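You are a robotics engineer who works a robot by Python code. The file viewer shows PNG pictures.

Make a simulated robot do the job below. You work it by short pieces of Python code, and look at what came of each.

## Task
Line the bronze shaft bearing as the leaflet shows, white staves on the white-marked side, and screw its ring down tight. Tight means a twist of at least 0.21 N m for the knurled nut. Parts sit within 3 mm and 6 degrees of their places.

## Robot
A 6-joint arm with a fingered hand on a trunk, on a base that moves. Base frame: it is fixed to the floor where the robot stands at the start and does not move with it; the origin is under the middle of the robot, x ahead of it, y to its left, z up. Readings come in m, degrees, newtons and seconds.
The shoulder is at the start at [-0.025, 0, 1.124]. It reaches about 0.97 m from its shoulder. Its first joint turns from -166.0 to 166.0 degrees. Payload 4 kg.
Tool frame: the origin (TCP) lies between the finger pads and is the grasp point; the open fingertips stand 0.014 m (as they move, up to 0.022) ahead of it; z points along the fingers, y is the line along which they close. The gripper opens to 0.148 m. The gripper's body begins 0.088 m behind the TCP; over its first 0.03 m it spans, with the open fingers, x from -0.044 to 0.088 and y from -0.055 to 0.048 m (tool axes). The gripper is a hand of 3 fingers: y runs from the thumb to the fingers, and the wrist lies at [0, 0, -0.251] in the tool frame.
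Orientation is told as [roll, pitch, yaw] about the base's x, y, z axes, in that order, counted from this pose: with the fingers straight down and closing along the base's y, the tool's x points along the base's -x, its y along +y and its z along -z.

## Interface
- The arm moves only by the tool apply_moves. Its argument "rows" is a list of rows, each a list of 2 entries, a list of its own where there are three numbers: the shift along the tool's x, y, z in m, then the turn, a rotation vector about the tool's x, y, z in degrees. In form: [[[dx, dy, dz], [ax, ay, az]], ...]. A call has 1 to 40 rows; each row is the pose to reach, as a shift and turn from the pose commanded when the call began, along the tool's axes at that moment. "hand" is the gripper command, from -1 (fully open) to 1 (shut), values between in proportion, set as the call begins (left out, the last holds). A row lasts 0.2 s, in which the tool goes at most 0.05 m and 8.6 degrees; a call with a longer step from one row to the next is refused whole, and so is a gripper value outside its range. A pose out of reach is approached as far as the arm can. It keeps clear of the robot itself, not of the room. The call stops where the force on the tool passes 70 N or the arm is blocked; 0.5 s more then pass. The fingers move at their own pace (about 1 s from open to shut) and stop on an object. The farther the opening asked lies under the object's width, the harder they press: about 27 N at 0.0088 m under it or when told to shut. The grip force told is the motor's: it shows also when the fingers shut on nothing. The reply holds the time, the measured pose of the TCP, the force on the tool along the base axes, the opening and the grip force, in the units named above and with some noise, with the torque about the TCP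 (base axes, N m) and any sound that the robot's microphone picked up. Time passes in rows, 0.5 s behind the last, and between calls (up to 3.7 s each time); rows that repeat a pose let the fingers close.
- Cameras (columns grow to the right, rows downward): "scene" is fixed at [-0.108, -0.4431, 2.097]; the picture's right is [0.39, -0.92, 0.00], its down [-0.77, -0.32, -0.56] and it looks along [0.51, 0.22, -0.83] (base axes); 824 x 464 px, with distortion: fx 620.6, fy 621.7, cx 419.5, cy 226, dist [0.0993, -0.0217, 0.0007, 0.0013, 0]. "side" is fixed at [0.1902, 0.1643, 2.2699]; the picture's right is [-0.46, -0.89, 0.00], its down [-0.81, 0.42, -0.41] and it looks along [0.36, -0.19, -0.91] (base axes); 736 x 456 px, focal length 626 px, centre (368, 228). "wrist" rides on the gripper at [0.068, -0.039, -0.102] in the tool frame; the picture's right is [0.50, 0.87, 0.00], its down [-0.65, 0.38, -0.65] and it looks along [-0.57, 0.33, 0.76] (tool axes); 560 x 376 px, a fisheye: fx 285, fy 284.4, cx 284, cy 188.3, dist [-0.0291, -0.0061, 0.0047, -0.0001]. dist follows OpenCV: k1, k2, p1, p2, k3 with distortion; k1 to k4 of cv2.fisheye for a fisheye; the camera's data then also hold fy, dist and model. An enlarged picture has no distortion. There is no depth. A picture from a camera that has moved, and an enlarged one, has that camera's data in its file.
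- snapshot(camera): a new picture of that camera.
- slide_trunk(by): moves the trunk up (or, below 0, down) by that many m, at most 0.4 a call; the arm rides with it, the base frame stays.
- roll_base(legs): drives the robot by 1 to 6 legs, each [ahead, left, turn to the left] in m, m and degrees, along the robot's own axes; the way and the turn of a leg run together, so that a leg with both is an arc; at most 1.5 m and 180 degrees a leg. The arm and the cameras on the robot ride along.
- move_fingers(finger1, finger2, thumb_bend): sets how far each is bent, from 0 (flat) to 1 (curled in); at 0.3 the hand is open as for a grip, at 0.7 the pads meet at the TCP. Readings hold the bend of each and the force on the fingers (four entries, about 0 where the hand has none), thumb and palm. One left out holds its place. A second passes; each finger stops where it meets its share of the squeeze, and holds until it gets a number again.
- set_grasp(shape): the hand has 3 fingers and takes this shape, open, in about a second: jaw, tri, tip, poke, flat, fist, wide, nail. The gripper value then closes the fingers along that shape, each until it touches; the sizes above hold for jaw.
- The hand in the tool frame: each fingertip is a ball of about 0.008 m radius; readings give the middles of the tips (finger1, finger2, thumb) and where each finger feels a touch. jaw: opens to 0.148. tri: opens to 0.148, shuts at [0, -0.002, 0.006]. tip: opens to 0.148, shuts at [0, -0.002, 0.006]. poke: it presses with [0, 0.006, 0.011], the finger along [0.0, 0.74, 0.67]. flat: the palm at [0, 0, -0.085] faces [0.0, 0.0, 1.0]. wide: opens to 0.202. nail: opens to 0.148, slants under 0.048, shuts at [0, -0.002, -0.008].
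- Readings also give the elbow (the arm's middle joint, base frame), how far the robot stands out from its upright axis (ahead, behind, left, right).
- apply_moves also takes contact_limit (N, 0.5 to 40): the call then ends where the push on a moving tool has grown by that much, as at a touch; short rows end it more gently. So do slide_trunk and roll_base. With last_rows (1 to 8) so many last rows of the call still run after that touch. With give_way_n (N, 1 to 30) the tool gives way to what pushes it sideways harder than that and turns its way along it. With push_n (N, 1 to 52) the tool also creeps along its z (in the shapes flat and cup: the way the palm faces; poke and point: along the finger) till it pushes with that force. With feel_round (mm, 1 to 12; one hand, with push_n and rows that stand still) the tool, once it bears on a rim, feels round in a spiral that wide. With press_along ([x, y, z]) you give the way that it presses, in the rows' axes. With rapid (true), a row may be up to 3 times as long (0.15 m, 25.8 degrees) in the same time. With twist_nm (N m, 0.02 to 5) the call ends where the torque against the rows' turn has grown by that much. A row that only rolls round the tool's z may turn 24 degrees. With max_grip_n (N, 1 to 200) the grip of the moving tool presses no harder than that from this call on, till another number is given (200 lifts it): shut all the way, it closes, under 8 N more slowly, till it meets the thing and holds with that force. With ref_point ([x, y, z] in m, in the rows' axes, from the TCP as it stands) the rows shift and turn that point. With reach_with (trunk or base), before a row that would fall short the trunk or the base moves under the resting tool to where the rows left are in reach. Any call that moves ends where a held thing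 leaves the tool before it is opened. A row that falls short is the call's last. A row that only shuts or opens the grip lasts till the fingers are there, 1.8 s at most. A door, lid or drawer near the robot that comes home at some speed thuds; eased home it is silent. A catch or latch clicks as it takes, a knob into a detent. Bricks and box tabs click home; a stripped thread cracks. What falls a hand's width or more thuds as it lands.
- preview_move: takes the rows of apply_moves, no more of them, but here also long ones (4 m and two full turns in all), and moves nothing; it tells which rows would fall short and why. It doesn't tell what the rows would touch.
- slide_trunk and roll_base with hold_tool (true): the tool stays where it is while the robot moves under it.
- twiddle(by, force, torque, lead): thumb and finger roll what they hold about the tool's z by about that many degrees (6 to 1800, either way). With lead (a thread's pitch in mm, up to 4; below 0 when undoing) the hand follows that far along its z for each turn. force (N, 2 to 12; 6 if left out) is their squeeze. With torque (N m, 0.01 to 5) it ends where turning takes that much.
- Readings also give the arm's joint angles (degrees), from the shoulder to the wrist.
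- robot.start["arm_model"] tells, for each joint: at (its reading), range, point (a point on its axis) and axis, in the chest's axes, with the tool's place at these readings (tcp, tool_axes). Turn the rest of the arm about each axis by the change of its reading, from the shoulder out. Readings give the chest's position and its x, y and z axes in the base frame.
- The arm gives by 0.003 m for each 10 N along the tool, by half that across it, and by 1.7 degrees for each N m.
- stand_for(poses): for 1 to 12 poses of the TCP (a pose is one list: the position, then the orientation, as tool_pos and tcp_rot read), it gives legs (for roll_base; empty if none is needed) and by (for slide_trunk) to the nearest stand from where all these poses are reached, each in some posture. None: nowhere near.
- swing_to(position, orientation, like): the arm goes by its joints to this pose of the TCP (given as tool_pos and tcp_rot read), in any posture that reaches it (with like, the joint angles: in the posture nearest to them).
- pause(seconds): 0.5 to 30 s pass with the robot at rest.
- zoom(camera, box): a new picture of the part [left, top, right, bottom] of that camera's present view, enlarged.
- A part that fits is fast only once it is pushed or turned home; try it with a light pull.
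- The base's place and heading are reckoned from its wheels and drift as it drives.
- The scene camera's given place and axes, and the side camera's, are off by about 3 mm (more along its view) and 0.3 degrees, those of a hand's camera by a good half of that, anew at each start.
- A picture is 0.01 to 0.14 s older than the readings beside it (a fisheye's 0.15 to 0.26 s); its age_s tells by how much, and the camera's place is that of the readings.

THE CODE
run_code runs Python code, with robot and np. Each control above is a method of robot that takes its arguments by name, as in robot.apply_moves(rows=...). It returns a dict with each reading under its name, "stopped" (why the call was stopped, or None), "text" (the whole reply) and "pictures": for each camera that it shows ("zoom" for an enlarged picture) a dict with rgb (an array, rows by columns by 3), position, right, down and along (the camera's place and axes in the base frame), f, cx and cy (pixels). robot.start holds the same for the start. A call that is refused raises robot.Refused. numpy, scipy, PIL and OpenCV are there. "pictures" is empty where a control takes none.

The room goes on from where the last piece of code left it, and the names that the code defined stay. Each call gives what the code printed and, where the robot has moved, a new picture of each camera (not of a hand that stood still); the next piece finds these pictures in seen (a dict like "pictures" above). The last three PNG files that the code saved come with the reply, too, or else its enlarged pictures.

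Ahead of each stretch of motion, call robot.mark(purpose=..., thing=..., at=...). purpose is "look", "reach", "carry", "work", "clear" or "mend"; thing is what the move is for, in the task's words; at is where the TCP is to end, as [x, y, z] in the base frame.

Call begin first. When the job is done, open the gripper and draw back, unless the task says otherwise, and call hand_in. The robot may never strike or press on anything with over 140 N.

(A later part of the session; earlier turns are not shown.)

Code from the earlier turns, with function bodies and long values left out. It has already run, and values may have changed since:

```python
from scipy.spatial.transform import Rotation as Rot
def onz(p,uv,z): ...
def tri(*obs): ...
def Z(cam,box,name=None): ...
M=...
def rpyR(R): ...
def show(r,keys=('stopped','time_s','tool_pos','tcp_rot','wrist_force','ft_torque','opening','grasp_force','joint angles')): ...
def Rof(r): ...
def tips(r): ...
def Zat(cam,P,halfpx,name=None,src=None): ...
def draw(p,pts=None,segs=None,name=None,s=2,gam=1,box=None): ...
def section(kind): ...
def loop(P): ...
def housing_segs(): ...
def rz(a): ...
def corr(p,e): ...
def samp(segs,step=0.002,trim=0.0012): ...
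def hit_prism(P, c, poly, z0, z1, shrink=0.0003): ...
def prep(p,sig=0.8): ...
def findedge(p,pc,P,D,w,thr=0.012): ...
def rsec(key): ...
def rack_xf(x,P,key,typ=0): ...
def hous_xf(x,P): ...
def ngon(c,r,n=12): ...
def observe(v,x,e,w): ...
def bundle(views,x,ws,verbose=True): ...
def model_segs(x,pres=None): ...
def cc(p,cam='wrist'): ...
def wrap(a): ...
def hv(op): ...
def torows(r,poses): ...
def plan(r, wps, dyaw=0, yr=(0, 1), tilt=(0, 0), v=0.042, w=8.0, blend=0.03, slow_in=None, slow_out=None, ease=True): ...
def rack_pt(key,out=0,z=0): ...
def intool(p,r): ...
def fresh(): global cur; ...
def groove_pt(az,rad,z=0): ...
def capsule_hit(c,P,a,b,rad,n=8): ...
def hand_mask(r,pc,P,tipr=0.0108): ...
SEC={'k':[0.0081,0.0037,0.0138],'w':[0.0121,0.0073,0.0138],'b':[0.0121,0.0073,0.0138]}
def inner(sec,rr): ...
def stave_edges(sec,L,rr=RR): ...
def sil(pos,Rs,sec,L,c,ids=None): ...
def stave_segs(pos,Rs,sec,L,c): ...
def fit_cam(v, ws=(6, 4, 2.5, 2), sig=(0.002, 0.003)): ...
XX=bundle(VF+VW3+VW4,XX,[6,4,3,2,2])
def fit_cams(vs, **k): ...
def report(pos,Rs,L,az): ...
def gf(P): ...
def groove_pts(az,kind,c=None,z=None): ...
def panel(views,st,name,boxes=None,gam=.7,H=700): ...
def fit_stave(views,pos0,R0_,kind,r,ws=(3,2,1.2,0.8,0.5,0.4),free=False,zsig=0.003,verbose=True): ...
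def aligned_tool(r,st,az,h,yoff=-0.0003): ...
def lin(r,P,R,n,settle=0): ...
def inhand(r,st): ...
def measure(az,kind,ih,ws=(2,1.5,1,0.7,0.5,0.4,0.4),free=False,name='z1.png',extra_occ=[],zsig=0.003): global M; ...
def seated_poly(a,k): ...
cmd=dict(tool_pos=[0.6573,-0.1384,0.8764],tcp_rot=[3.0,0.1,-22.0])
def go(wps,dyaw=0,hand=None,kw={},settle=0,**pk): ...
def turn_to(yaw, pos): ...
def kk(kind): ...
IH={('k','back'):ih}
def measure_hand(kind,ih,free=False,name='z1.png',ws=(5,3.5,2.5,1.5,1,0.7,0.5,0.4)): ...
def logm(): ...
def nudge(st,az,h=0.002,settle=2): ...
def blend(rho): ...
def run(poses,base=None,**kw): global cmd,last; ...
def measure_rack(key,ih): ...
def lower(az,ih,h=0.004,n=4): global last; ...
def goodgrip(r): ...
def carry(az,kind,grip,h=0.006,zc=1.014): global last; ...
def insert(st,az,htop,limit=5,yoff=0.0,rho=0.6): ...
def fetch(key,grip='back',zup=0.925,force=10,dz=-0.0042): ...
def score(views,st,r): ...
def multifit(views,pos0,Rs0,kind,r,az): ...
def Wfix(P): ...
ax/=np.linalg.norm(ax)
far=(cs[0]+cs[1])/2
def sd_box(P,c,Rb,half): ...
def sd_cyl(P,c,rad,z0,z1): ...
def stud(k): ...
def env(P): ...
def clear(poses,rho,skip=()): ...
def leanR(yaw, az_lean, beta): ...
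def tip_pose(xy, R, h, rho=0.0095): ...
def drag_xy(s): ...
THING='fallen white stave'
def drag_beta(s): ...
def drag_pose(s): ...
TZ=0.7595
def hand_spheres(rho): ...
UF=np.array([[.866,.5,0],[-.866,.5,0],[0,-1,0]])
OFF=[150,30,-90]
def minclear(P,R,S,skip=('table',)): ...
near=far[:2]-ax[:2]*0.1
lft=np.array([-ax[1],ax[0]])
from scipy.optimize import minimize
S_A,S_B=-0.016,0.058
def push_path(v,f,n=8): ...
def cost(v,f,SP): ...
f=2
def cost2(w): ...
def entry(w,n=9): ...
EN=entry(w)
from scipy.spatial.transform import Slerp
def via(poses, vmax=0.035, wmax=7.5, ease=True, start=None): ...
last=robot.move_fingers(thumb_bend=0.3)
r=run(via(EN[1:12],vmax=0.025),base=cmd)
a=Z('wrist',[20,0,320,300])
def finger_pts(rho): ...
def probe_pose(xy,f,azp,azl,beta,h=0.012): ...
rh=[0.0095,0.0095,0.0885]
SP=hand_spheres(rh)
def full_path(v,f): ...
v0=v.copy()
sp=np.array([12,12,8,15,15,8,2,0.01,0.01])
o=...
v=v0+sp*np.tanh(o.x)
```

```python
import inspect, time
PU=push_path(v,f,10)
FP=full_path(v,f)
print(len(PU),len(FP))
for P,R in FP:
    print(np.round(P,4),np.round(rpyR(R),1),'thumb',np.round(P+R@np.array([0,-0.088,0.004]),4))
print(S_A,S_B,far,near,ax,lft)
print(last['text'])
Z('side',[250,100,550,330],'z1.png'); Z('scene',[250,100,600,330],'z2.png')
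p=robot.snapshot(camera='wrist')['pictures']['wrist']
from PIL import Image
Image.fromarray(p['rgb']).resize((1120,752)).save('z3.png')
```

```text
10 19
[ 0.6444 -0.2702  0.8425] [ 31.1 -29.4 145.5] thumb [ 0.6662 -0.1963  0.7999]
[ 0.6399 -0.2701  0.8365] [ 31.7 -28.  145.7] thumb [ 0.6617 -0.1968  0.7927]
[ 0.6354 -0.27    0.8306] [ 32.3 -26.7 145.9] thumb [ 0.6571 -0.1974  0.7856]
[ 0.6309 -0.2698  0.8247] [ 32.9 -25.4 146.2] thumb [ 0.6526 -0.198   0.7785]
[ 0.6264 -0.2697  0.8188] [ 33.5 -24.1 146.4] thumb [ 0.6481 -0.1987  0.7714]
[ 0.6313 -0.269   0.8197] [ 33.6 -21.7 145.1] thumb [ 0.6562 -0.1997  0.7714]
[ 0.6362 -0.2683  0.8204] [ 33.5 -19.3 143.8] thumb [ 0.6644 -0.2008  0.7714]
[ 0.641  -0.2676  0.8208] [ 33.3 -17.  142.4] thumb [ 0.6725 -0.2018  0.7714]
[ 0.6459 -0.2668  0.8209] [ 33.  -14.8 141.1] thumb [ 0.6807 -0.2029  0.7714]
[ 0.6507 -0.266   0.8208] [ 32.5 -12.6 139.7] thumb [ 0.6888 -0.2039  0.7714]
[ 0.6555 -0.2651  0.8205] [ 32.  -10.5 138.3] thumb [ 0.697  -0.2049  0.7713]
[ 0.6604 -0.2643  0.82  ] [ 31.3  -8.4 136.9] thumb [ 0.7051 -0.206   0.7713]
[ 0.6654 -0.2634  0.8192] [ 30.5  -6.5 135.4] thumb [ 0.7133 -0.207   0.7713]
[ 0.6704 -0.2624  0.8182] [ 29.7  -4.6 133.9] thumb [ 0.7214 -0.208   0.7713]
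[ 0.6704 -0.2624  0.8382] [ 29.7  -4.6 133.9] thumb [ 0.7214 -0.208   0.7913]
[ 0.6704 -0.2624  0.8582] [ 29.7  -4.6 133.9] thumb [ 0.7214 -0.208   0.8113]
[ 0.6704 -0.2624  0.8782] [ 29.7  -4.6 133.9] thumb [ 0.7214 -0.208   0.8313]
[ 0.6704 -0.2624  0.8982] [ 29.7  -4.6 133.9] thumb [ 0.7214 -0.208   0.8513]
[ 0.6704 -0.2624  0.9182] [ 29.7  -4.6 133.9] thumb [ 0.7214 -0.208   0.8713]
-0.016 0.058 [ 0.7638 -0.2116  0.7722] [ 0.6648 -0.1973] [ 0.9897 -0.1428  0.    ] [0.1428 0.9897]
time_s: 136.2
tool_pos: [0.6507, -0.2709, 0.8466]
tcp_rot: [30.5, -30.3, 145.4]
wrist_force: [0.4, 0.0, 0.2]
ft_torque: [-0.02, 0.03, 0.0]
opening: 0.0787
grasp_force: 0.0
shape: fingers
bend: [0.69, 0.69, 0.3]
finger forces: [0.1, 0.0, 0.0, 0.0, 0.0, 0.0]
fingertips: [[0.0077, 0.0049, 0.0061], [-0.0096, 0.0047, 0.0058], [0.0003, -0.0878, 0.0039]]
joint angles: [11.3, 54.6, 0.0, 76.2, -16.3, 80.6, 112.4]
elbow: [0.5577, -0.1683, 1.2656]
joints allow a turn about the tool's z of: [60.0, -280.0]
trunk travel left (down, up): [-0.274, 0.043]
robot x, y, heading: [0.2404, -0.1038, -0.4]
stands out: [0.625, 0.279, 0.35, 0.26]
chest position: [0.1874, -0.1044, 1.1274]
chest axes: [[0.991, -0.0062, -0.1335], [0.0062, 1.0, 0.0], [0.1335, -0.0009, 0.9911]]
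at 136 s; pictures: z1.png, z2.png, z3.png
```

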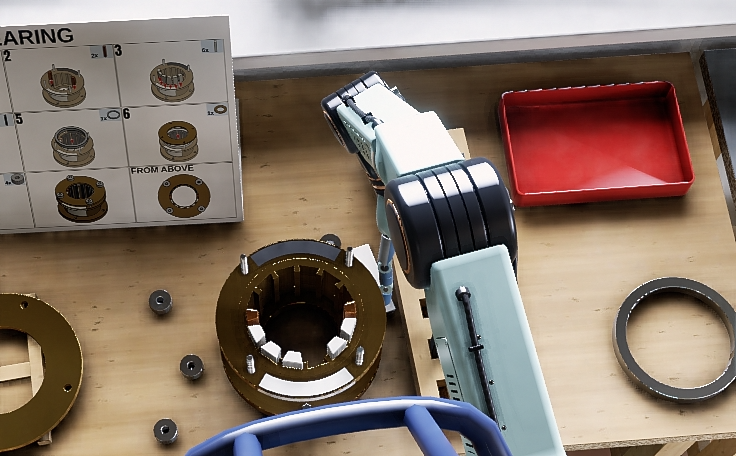

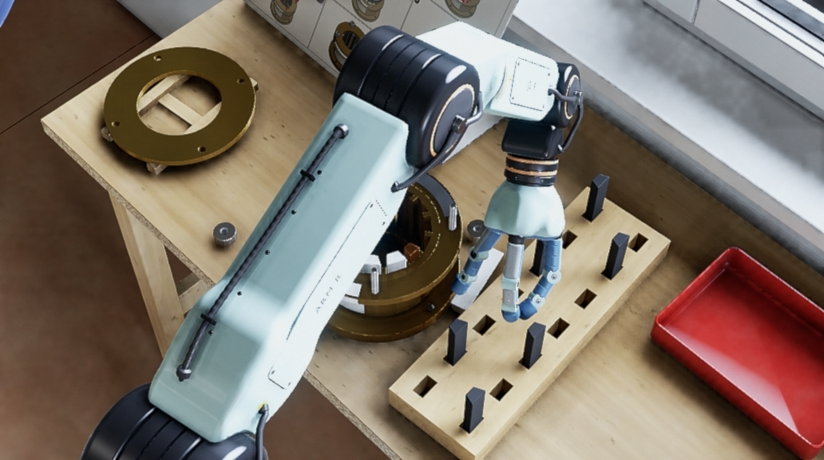

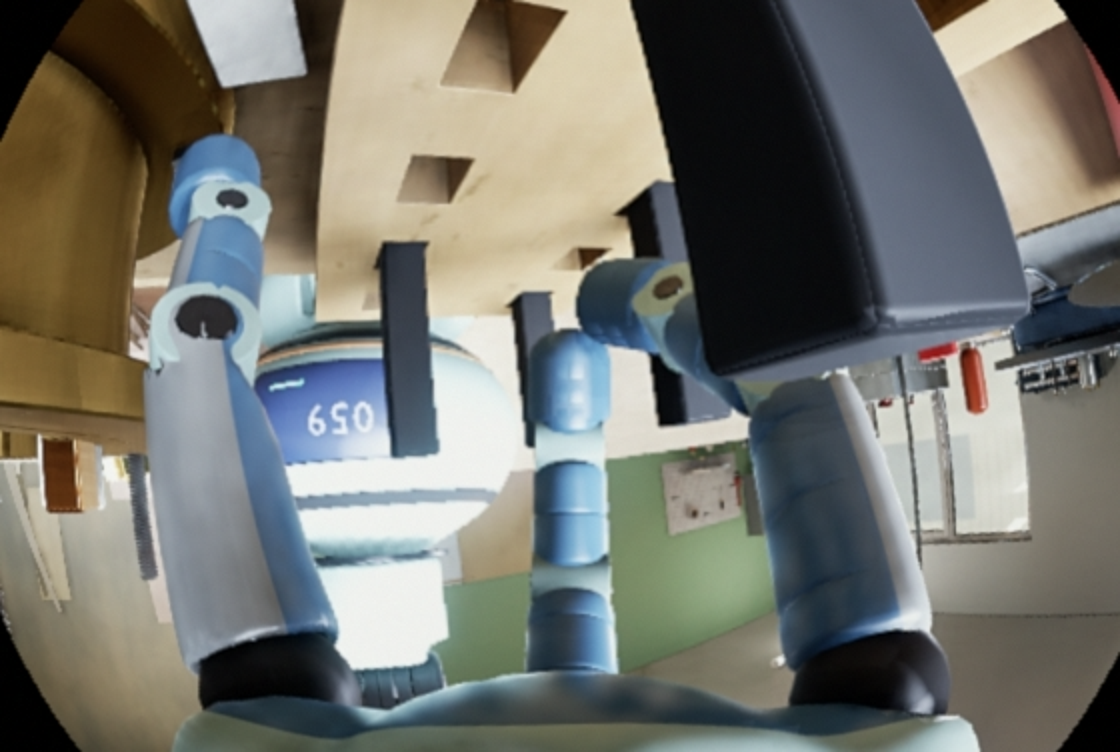

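```python
import dis
print(type(SP), [np.shape(s) for s in SP] if isinstance(SP,(list,tuple)) else (SP.shape if hasattr(SP,'shape') else SP.keys()))
S=SP
def mc(P,R,S):
    W=P+S[:,:3]@R.T
    e=env(W)
    return {k:round(1000*float((d-S[:,3]).min()),1) for k,d in e.items()}
try:
    print(mc(last['tool_pos'] if isinstance(last['tool_pos'],np.ndarray) else np.array(last['tool_pos']),Rof(last),S))
    for P,R in FP: print(mc(P,R,S))
except Exception as ex: print(ex)
```

```text
<class 'numpy.ndarray'> (218, 5)
{'flange': 6.0, 'body': 25.0, 'foot': 23.1, 'staves': 44.9, 'stud': 25.0, 'rack': 15.9, 'racked': 14.4, 'nut': 89.4, 'leaflet': 138.8, 'table': 37.3}
{'flange': 5.5, 'body': 24.8, 'foot': 18.4, 'staves': 44.3, 'stud': 27.4, 'rack': 12.7, 'racked': 10.8, 'nut': 92.4, 'leaflet': 142.2, 'table': 32.1}
{'flange': 5.8, 'body': 24.9, 'foot': 12.7, 'staves': 44.6, 'stud': 30.1, 'rack': 10.4, 'racked': 9.4, 'nut': 88.0, 'leaflet': 144.8, 'table': 25.0}
{'flange': 7.2, 'body': 25.2, 'foot': 8.2, 'staves': 45.8, 'stud': 25.6, 'rack': 8.4, 'racked': 9.1, 'nut': 83.8, 'leaflet': 147.5, 'table': 17.9}
{'flange': 8.9, 'body': 25.7, 'foot': 6.3, 'staves': 47.7, 'stud': 20.4, 'rack': 6.4, 'racked': 9.3, 'nut': 79.9, 'leaflet': 150.4, 'table': 10.7}
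{'flange': 10.6, 'body': 26.5, 'foot': 6.1, 'staves': 46.0, 'stud': 16.2, 'rack': 4.4, 'racked': 9.5, 'nut': 76.2, 'leaflet': 153.5, 'table': 3.6}
{'flange': 10.1, 'body': 26.2, 'foot': 5.4, 'staves': 45.4, 'stud': 16.0, 'rack': 6.0, 'racked': 9.5, 'nut': 79.8, 'leaflet': 154.2, 'table': 3.7}
{'flange': 10.0, 'body': 26.5, 'foot': 5.3, 'staves': 44.9, 'stud': 16.3, 'rack': 7.5, 'racked': 9.4, 'nut': 83.6, 'leaflet': 155.0, 'table': 3.7}
{'flange': 10.3, 'body': 27.3, 'foot': 5.7, 'staves': 44.7, 'stud': 15.7, 'rack': 9.1, 'racked': 9.3, 'nut': 80.3, 'leaflet': 155.8, 'table': 3.7}
{'flange': 11.0, 'body': 28.5, 'foot': 6.6, 'staves': 44.6, 'stud': 14.7, 'rack': 10.3, 'racked': 9.7, 'nut': 74.0, 'leaflet': 156.7, 'table': 3.7}
{'flange': 12.0, 'body': 30.2, 'foot': 8.1, 'staves': 44.6, 'stud': 14.2, 'rack': 10.4, 'racked': 10.9, 'nut': 67.4, 'leaflet': 157.5, 'table': 3.7}
{'flange': 13.4, 'body': 32.3, 'foot': 10.0, 'staves': 43.8, 'stud': 13.7, 'rack': 10.3, 'racked': 12.8, 'nut': 60.9, 'leaflet': 158.3, 'table': 3.7}
{'flange': 15.1, 'body': 34.9, 'foot': 12.5, 'staves': 43.1, 'stud': 13.2, 'rack': 9.9, 'racked': 15.3, 'nut': 54.5, 'leaflet': 159.0, 'table': 3.7}
{'flange': 17.1, 'body': 37.9, 'foot': 15.4, 'staves': 42.6, 'stud': 13.2, 'rack': 9.3, 'racked': 15.6, 'nut': 48.3, 'leaflet': 159.6, 'table': 3.8}
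{'flange': 19.5, 'body': 40.1, 'foot': 18.7, 'staves': 42.4, 'stud': 11.8, 'rack': 8.5, 'racked': 13.6, 'nut': 42.1, 'leaflet': 160.1, 'table': 3.8}
{'flange': 17.3, 'body': 41.2, 'foot': 24.0, 'staves': 50.5, 'stud': 18.9, 'rack': 18.4, 'racked': 24.0, 'nut': 48.3, 'leaflet': 167.4, 'table': 23.8}
{'flange': 17.3, 'body': 41.2, 'foot': 37.5, 'staves': 54.3, 'stud': 26.0, 'rack': 22.5, 'racked': 33.7, 'nut': 57.5, 'leaflet': 174.8, 'table': 43.8}
{'flange': 17.2, 'body': 41.2, 'foot': 54.5, 'staves': 54.3, 'stud': 26.0, 'rack': 35.7, 'racked': 42.0, 'nut': 70.7, 'leaflet': 182.3, 'table': 63.8}
{'flange': 18.5, 'body': 42.4, 'foot': 72.9, 'staves': 54.2, 'stud': 26.0, 'rack': 52.8, 'racked': 48.8, 'nut': 86.3, 'leaflet': 189.8, 'table': 83.8}
{'flange': 22.4, 'body': 45.0, 'foot': 91.9, 'staves': 55.3, 'stud': 26.0, 'rack': 71.2, 'racked': 49.6, 'nut': 103.3, 'leaflet': 197.6, 'table': 103.8}
at 136 s; pictures: none, as the robot has not moved
```

```python
robot.mark(purpose='mend',thing='fallen white stave',at=[float(x) for x in PU[0][0]])
r=run(FP[:5],base=cmd,contact_limit=6)
show(r)
r=robot.pause(seconds=0.5); last=r
Z('scene',[420,200,520,256],'z2.png'); Z('side',[380,170,450,230],'z1.png')
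p=robot.snapshot(camera='wrist')['pictures']['wrist']
Image.fromarray(p['rgb']).resize((1120,752)).save('z3.png')
print(r['text'])
```

```text
off cmd [-0.21  0.62 -1.05 -0.06 -0.09  0.16]
{'stopped': None, 'time_s': 138.0, 'tool_pos': [0.6262, -0.2691, 0.8177], 'tcp_rot': [33.5, -24.0, 146.6], 'wrist_force': [0.1, 0.2, 0.3], 'ft_torque': [0.01, 0.0, -0.03], 'opening': 0.0787, 'grasp_force': 0.1, 'joint angles': [9.4, 52.5, 0.0, 86.9, -22.1, 69.3, 120.7]}
time_s: 138.5
tool_pos: [0.6263, -0.2691, 0.8179]
tcp_rot: [33.4, -24.1, 146.6]
wrist_force: [0.2, -0.3, -0.5]
mean force: [-0.06, -0.06, 0.17]
ft_torque: [0.03, 0.01, 0.02]
opening: 0.0787
grasp_force: 0.0
shape: fingers
bend: [0.69, 0.69, 0.3]
finger forces: [0.0, 0.0, 0.1, 0.0, 0.0, 0.0]
fingertips: [[0.0077, 0.0049, 0.0061], [-0.0096, 0.0047, 0.0058], [0.0003, -0.0878, 0.0039]]
joint angles: [9.4, 52.5, 0.0, 86.9, -22.0, 69.3, 120.7]
elbow: [0.5541, -0.1584, 1.2799]
trunk travel left (down, up): [-0.274, 0.043]
robot x, y, heading: [0.2405, -0.1037, -0.4]
stands out: [0.591, 0.279, 0.35, 0.26]
chest position: [0.1874, -0.1044, 1.1274]
chest axes: [[0.991, -0.0062, -0.1335], [0.0062, 1.0, 0.0], [0.1335, -0.0008, 0.9911]]
at 139 s; pictures: scene, wrist, side, z2.png, z1.png, z3.png
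```

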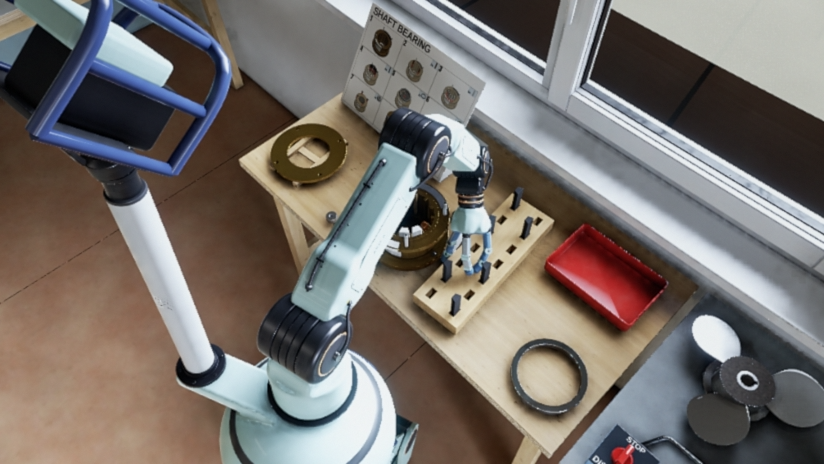

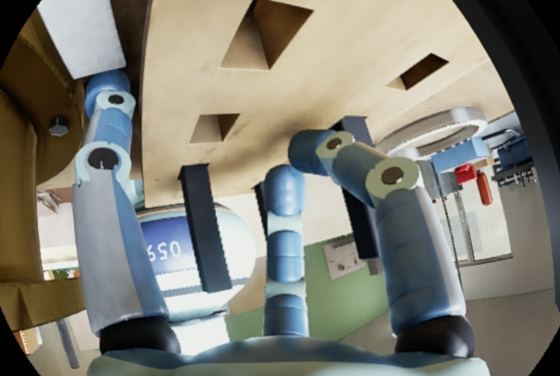

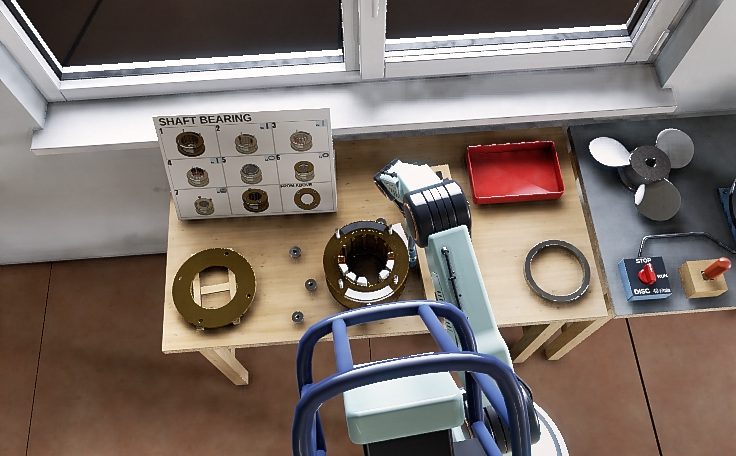

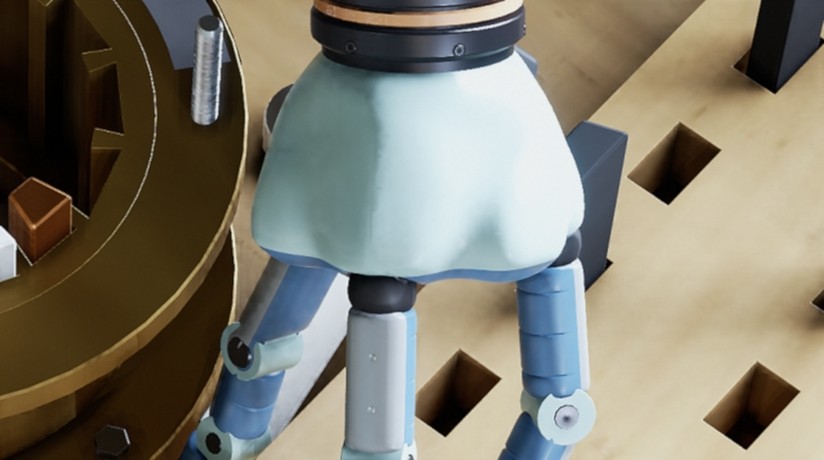

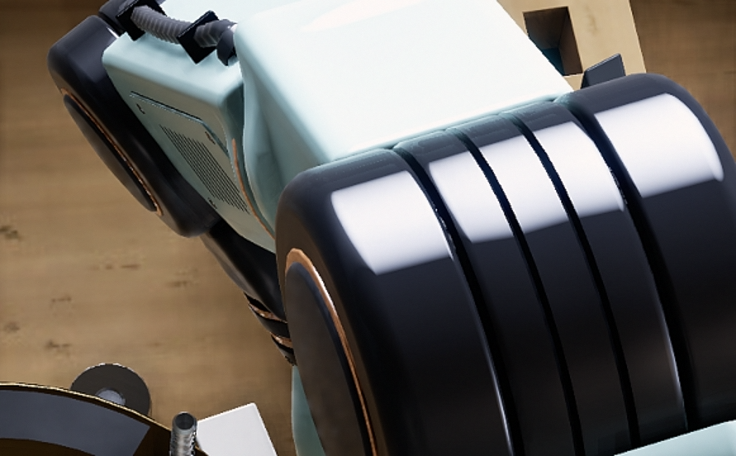

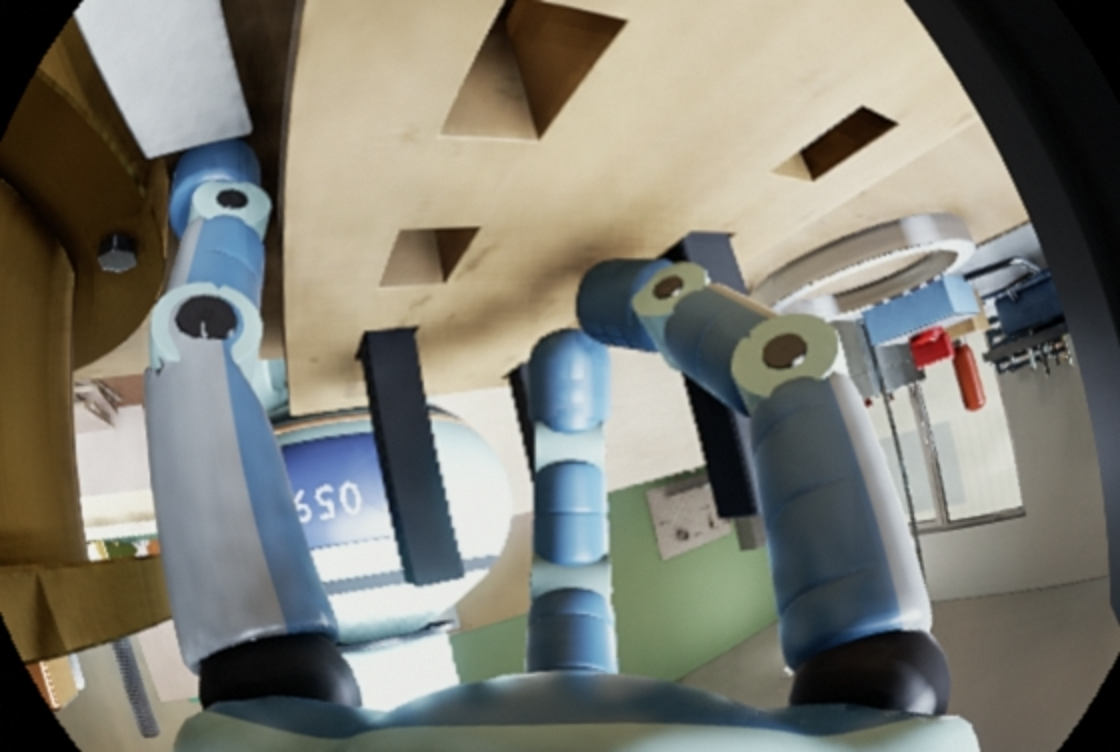

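```python
robot.mark(purpose='mend',thing='fallen white stave',at=[float(x) for x in PU[-1][0]])
r=run(PU[1:6],base=cmd,contact_limit=5)
show(r)
Z('scene',[430,190,530,246],'z2.png'); Z('side',[380,190,450,250],'z1.png')
p=robot.snapshot(camera='wrist')['pictures']['wrist']
Image.fromarray(p['rgb']).resize((1120,752)).save('z3.png')
```

```text
off cmd [ 1.11 -1.81 -1.55 -0.06 -0.3   0.04]
{'stopped': None, 'time_s': 140.0, 'tool_pos': [0.6518, -0.2678, 0.8193], 'tcp_rot': [32.4, -12.3, 139.8], 'wrist_force': [0.1, 0.5, 0.8], 'ft_torque': [0.01, -0.01, -0.04], 'opening': 0.0787, 'grasp_force': 0.1, 'joint angles': [8.8, 50.2, 0.0, 88.1, -23.0, 63.4, 133.1]}
at 140 s; pictures: scene, wrist, side, z2.png, z1.png, z3.png
```

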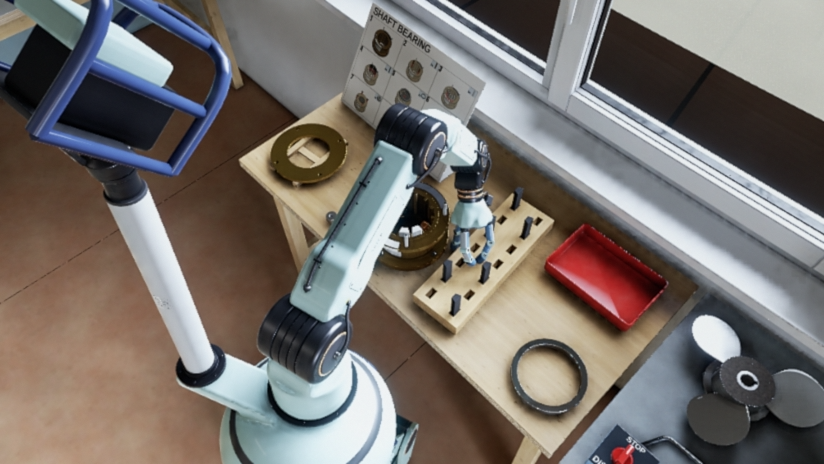

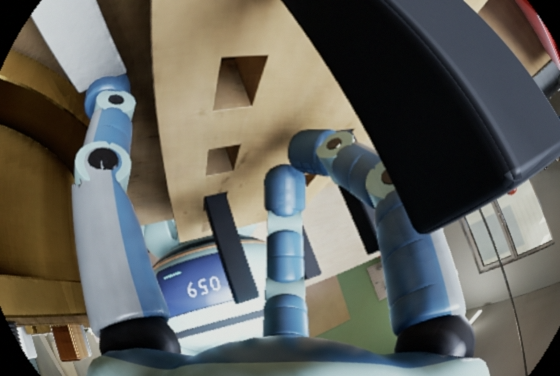

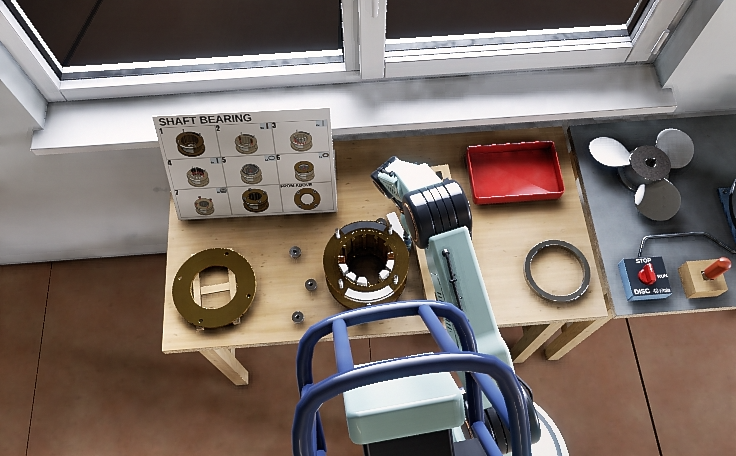

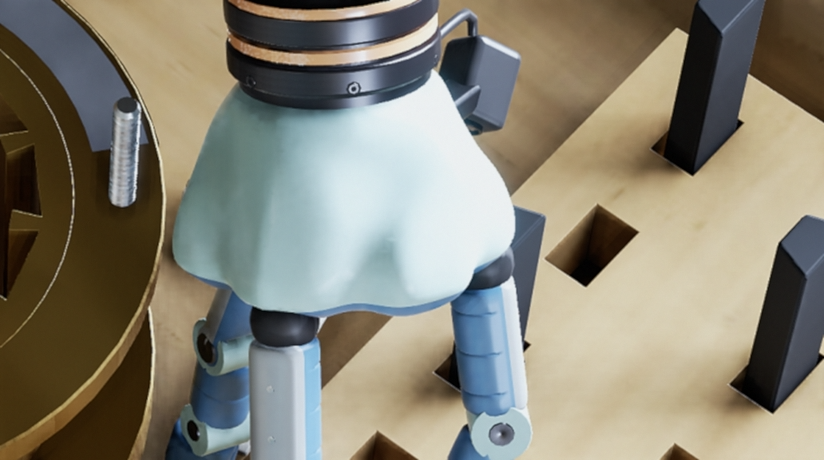

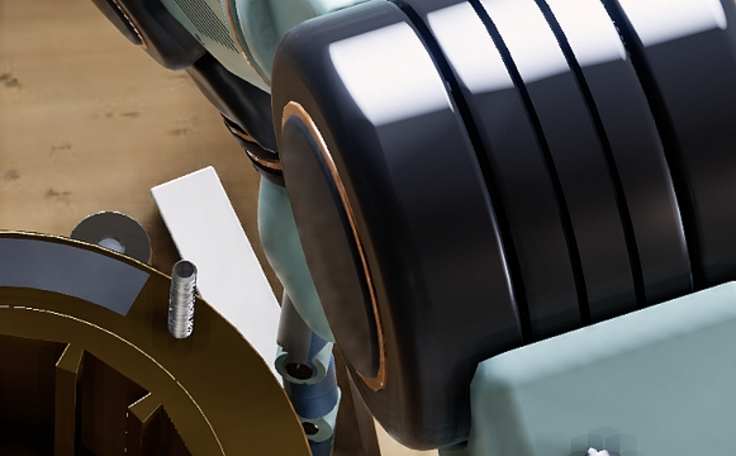

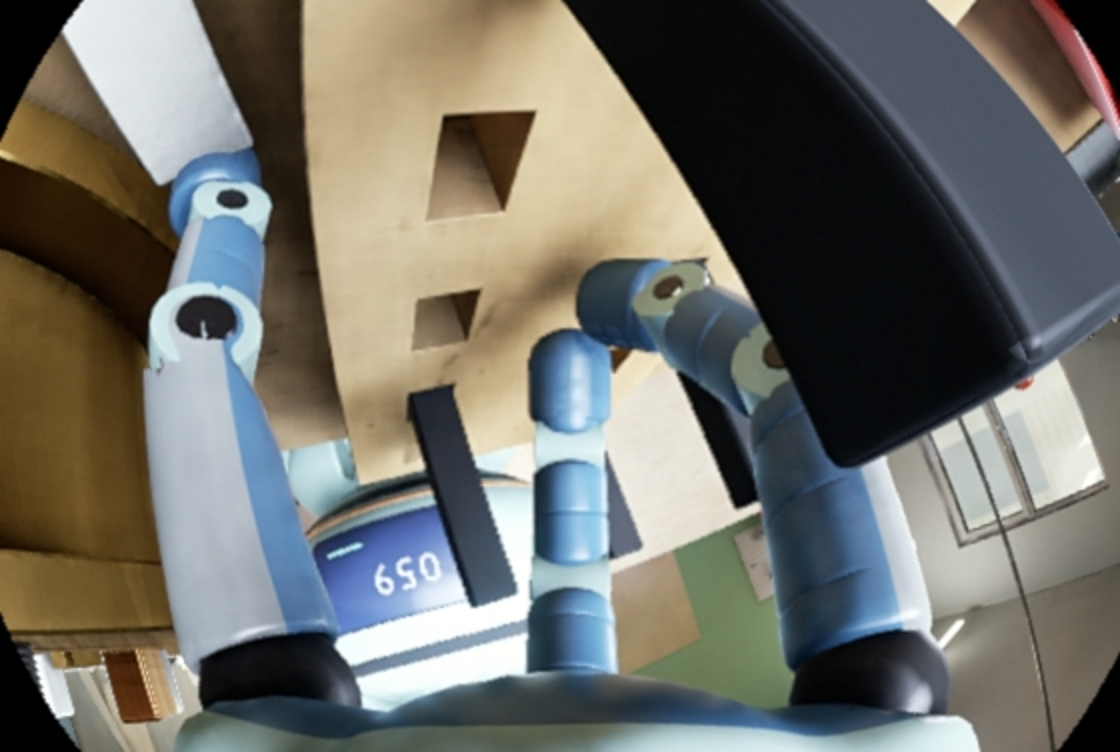

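```python
pz=Z('side',[380,190,450,250],'z1.png')
pc=cc(pz,'side')
A=onz(pc,(152,189),0.7725);B=onz(pc,(212,167),0.7725);C=onz(pc,(280,312),0.7725);D=onz(pc,(180,255),0.7725)
print(A,B,C,D,(A+B)/2,np.degrees(np.arctan2(*(B-C)[[1,0]])),np.degrees(np.arctan2(*(A-D)[[1,0]])))
print('nut',onz(pc,(110,248),0.773))
print(tips(last))
for k in [(0,i) for i in range(7)]: print(k,rack_pt(k,0,0.797))
```

```text
[ 0.7989 -0.2023  0.7725] [ 0.7968 -0.2249  0.7725] [ 0.7373 -0.2194  0.7725] [ 0.7721 -0.199   0.7725] [ 0.7978 -0.2136  0.7725] -5.189831215150087 -6.8981972165664915
nut [ 0.7854 -0.1786  0.773 ]
[[ 0.6524 -0.278   0.8152]
 [ 0.6397 -0.2668  0.819 ]
 [ 0.6903 -0.206   0.7701]]
(0, 0) [ 0.532  -0.2124  1.6632]
(0, 1) [ 0.5844 -0.2297  1.6632]
(0, 2) [ 0.6369 -0.247   1.6632]
(0, 3) [ 0.6893 -0.2644  1.6632]
(0, 4) [ 0.7418 -0.2817  1.6632]
(0, 5) [ 0.7943 -0.299   1.6632]
(0, 6) [ 0.8467 -0.3163  1.6632]
at 140 s; pictures: z1.png
```

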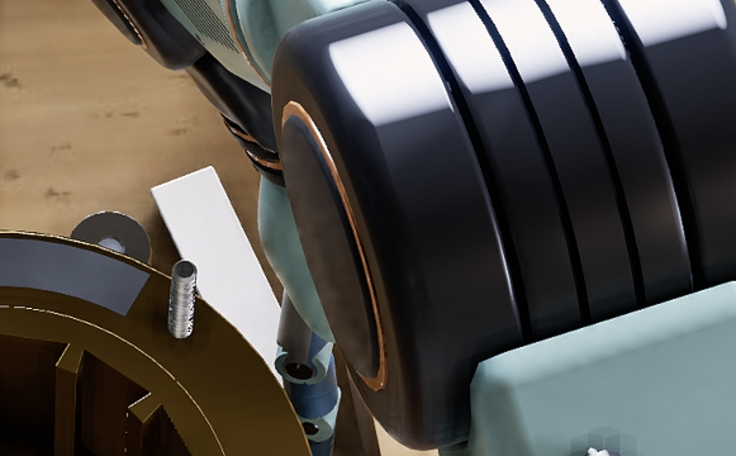

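```python
r=run(PU[6:],base=cmd,contact_limit=5)
show(r)
if not r['stopped']:
    P,R=PU[-1]
    r=run([(P+np.array([-0.002,0,0.012]),R),(P+np.array([-0.002,0,0.04]),R),(P+np.array([0,0,0.075]),R),(P+np.array([0,0,0.10]),R)],base=cmd)
    show(r)
pz=Z('side',[380,185,450,245],'z1.png'); ps=Z('scene',[440,180,540,236],'z2.png')
p=robot.snapshot(camera='wrist')['pictures']['wrist']
Image.fromarray(p['rgb']).resize((1120,752)).save('z3.png')
```

```text
off cmd [-1.08  0.51 -0.4   0.1  -0.14  0.2 ]
{'stopped': None, 'time_s': 141.3, 'tool_pos': [0.6693, -0.2619, 0.8178], 'tcp_rot': [29.5, -4.6, 134.1], 'wrist_force': [0.0, 0.2, -0.2], 'ft_torque': [0.03, 0.04, 0.04], 'opening': 0.0792, 'grasp_force': 0.1, 'joint angles': [8.4, 48.9, 0.0, 89.0, -23.0, 58.6, 142.1]}
off cmd [ 0.52  0.71 -0.7   0.17 -0.22  0.29]
{'stopped': None, 'time_s': 142.5, 'tool_pos': [0.6709, -0.2617, 0.9175], 'tcp_rot': [29.4, -4.6, 134.2], 'wrist_force': [0.2, 0.2, 0.7], 'ft_torque': [0.01, 0.02, 0.01], 'opening': 0.0792, 'grasp_force': 0.0, 'joint angles': [8.5, 37.9, 0.0, 91.0, -21.2, 66.9, 138.1]}
at 142 s; pictures: scene, wrist, side, z1.png, z2.png, z3.png
```

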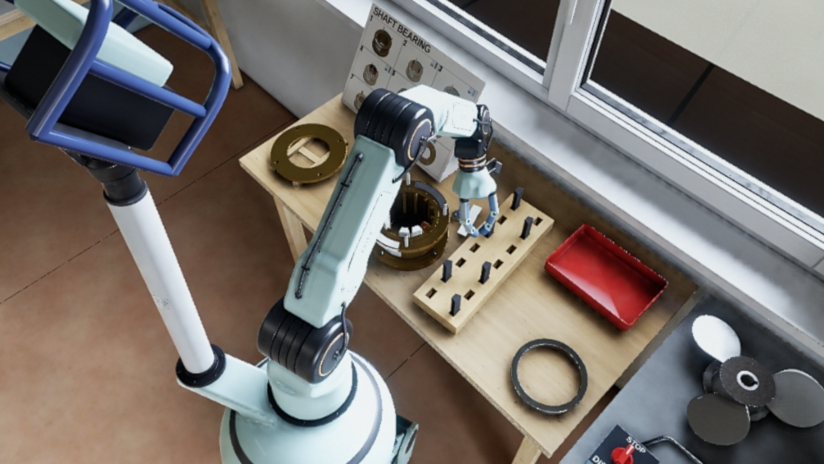

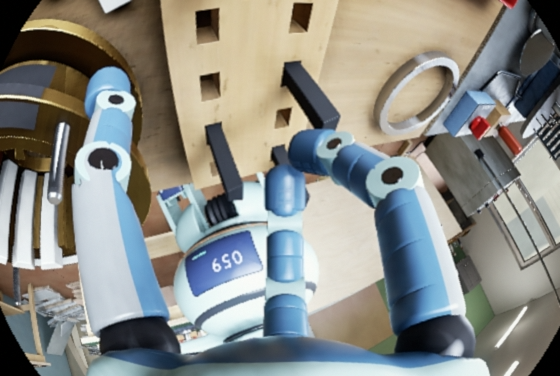

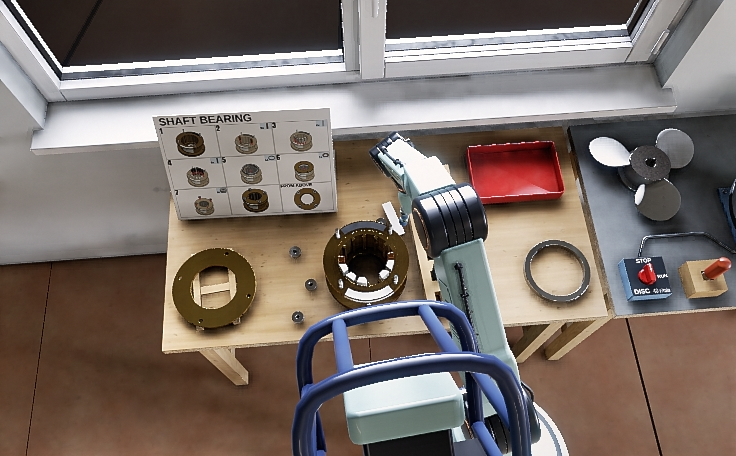

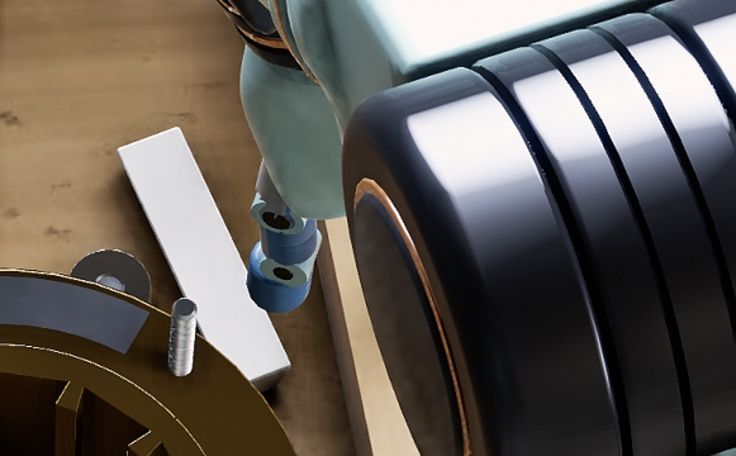

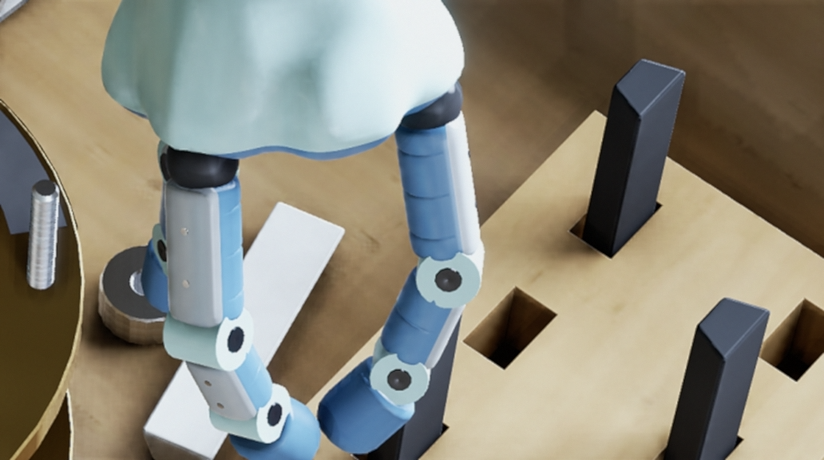

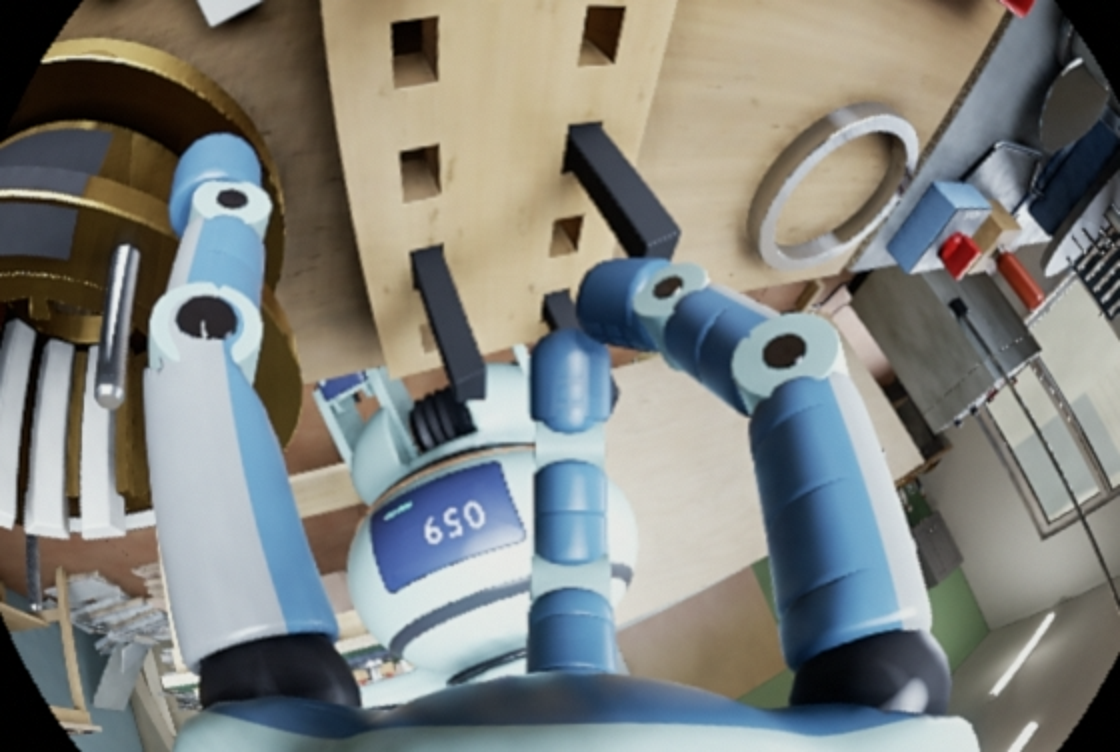

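```python
c1=cc(pz,'side');c2=cc(ps,'scene')
print(tri((c1,(117,150)),(c2,(280,202))))
print(tri((c1,(179,127)),(c2,(345,229))))
A=onz(c1,(117,150),0.7725);B=onz(c1,(179,127),0.7725);C=onz(c1,(290,365),0.7725)
A2=onz(c2,(280,202),0.7725);B2=onz(c2,(345,229),0.7725);D2=onz(c2,(144,428),0.7725)
print(A,B,C,A2,B2,D2)
print(np.degrees(np.arctan2(*(B-C)[[1,0]])),np.degrees(np.arctan2(*(A2-D2)[[1,0]])),np.linalg.norm(B-C),np.linalg.norm(A2-D2))
print(SEC['w'],SEC['b'])
print(IH)
print(leanR(142,-8,22), rpyR(leanR(142,-8,22)))
```

```text
(array([ 0.8319, -0.206 ,  0.7709]), array([0.33, 0.33]))
(array([ 0.829 , -0.229 ,  0.7726]), array([0.12, 0.12]))
[ 0.8309 -0.2054  0.7725] [ 0.8289 -0.2289  0.7725] [ 0.7308 -0.2198  0.7725] [ 0.8311 -0.2064  0.7725] [ 0.8292 -0.229   0.7725] [ 0.7334 -0.197   0.7725]
-5.318626426724762 -5.499184751846494 0.0985413649912342 0.09814161913982637
[0.0124, 0.0073, 0.0137] [0.0124, 0.0073, 0.0137]
{('k', 'back'): (array([ 0.0003, -0.004 , -0.0065]), array([[ 0.9998,  0.0194, -0.0011],
       [ 0.0195, -0.9984,  0.054 ],
       [-0.0001, -0.054 , -0.9985]])), ('s', 'front'): (array([ 0.    ,  0.0032, -0.0065]), array([[-1.,  0.,  0.],
       [ 0.,  1.,  0.],
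       [ 0.,  0., -1.]])), ('s', 'back'): (array([ 0.0005, -0.0058, -0.0058]), array([[ 1.    , -0.0022,  0.0045],
       [-0.0023, -0.9999,  0.0144],
       [ 0.0044, -0.0144, -0.9999]]))}
[[ 0.7256 -0.5796 -0.371 ]
 [-0.6069 -0.7931  0.0521]
 [-0.3244  0.1873 -0.9272]] [ 11.4208 -18.9304 140.0898]
at 142 s; pictures: none, as the robot has not moved
```

```python
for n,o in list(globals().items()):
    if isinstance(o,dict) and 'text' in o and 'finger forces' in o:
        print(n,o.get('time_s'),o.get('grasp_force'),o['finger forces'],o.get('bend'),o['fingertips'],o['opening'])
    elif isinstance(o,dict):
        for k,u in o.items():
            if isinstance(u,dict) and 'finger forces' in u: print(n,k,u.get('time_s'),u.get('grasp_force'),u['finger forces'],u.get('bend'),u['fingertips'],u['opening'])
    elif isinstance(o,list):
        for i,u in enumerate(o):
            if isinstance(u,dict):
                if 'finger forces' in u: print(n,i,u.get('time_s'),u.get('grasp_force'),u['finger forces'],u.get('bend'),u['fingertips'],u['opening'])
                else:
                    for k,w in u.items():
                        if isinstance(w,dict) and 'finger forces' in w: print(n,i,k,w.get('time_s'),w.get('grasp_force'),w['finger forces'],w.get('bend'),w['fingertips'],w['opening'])
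print(M.keys())
print(section('w'))
print(hv(0.036),hv(0.044),hv(0.148))
```

```text
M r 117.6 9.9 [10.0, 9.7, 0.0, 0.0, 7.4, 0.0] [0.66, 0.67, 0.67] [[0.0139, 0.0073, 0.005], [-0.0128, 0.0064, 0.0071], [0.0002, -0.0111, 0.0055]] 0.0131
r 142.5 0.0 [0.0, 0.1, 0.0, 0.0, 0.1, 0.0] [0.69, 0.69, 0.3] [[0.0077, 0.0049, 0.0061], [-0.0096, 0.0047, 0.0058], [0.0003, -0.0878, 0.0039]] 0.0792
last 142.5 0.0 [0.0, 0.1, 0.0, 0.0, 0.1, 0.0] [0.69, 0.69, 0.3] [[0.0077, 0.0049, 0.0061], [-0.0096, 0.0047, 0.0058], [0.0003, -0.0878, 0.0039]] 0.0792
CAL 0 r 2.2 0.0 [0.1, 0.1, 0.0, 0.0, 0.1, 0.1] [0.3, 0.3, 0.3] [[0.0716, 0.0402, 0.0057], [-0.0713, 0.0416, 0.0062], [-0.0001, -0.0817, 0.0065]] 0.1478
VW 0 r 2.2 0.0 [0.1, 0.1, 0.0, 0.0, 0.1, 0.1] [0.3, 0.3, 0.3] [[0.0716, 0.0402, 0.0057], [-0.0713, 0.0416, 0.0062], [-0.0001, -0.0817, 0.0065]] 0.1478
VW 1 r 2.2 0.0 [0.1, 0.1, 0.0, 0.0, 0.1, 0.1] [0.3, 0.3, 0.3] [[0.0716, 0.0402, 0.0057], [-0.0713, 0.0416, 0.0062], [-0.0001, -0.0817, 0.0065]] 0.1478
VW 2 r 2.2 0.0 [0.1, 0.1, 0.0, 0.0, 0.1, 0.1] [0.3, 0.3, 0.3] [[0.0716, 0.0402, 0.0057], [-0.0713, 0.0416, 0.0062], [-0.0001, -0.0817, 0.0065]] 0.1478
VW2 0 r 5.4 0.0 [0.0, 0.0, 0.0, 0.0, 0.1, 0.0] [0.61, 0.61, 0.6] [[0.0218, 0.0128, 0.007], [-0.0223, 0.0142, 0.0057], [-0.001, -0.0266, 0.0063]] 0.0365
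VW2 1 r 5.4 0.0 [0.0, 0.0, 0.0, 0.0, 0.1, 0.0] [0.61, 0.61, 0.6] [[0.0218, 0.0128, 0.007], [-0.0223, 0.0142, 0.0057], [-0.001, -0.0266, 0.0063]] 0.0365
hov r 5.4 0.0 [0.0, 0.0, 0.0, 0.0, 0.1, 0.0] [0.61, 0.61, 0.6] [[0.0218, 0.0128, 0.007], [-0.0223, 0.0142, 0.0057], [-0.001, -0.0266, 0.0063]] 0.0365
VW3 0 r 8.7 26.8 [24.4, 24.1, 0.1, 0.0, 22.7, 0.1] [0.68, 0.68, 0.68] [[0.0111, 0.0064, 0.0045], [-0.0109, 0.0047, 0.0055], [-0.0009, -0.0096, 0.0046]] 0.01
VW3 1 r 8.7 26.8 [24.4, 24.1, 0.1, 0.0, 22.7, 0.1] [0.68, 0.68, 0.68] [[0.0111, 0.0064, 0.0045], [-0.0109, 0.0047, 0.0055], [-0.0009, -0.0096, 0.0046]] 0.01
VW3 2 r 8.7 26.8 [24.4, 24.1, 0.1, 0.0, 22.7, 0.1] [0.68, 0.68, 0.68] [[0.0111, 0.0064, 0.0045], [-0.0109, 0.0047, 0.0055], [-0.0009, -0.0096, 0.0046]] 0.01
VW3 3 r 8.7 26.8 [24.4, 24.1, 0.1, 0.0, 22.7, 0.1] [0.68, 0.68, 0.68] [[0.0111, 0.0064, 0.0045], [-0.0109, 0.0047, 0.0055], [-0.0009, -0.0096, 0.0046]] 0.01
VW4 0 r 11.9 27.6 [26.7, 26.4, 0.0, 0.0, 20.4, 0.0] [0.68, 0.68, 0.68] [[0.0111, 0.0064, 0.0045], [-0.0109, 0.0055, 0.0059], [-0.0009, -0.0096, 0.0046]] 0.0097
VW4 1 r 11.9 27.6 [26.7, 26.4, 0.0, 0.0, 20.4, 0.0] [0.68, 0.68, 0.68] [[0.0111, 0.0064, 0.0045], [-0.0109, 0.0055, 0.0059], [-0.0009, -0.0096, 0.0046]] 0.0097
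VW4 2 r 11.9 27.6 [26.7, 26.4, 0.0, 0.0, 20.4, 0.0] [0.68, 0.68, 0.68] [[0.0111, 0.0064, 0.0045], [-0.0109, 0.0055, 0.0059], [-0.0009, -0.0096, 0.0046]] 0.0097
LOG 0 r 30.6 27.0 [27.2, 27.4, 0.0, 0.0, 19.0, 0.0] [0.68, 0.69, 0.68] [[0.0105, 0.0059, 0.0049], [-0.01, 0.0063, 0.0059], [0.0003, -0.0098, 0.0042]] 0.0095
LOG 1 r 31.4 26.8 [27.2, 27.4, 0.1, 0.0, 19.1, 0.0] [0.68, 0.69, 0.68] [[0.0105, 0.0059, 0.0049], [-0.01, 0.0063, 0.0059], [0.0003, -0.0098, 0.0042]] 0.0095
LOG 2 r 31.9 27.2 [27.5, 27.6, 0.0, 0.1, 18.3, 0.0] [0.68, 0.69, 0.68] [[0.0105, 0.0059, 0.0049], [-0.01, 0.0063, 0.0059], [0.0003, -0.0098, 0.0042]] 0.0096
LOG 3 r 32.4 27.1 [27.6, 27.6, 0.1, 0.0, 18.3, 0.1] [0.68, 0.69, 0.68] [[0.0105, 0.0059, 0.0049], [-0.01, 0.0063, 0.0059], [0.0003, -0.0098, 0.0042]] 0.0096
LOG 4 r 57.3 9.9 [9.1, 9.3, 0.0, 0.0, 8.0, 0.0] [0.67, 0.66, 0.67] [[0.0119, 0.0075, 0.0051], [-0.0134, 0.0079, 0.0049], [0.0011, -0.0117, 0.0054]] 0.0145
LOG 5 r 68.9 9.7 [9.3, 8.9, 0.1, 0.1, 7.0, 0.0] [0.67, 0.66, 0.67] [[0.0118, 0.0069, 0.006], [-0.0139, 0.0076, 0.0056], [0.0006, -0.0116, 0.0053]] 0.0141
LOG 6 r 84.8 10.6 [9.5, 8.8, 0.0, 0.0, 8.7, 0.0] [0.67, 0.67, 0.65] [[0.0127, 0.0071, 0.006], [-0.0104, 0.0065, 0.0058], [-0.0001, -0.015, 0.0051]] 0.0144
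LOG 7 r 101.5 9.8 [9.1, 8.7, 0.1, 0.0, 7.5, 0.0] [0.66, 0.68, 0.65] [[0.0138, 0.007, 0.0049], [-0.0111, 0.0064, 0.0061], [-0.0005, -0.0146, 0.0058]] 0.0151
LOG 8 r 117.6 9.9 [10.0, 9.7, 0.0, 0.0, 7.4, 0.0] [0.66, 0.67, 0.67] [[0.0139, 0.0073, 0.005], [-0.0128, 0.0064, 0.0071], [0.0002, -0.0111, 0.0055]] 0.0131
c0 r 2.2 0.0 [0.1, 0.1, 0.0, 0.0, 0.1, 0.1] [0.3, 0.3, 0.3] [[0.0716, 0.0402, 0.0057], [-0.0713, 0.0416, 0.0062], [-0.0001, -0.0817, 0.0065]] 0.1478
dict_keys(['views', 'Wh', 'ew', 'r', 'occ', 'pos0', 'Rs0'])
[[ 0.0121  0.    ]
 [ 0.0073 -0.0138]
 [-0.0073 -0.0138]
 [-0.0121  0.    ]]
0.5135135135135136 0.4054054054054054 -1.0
at 142 s; pictures: none, as the robot has not moved
```

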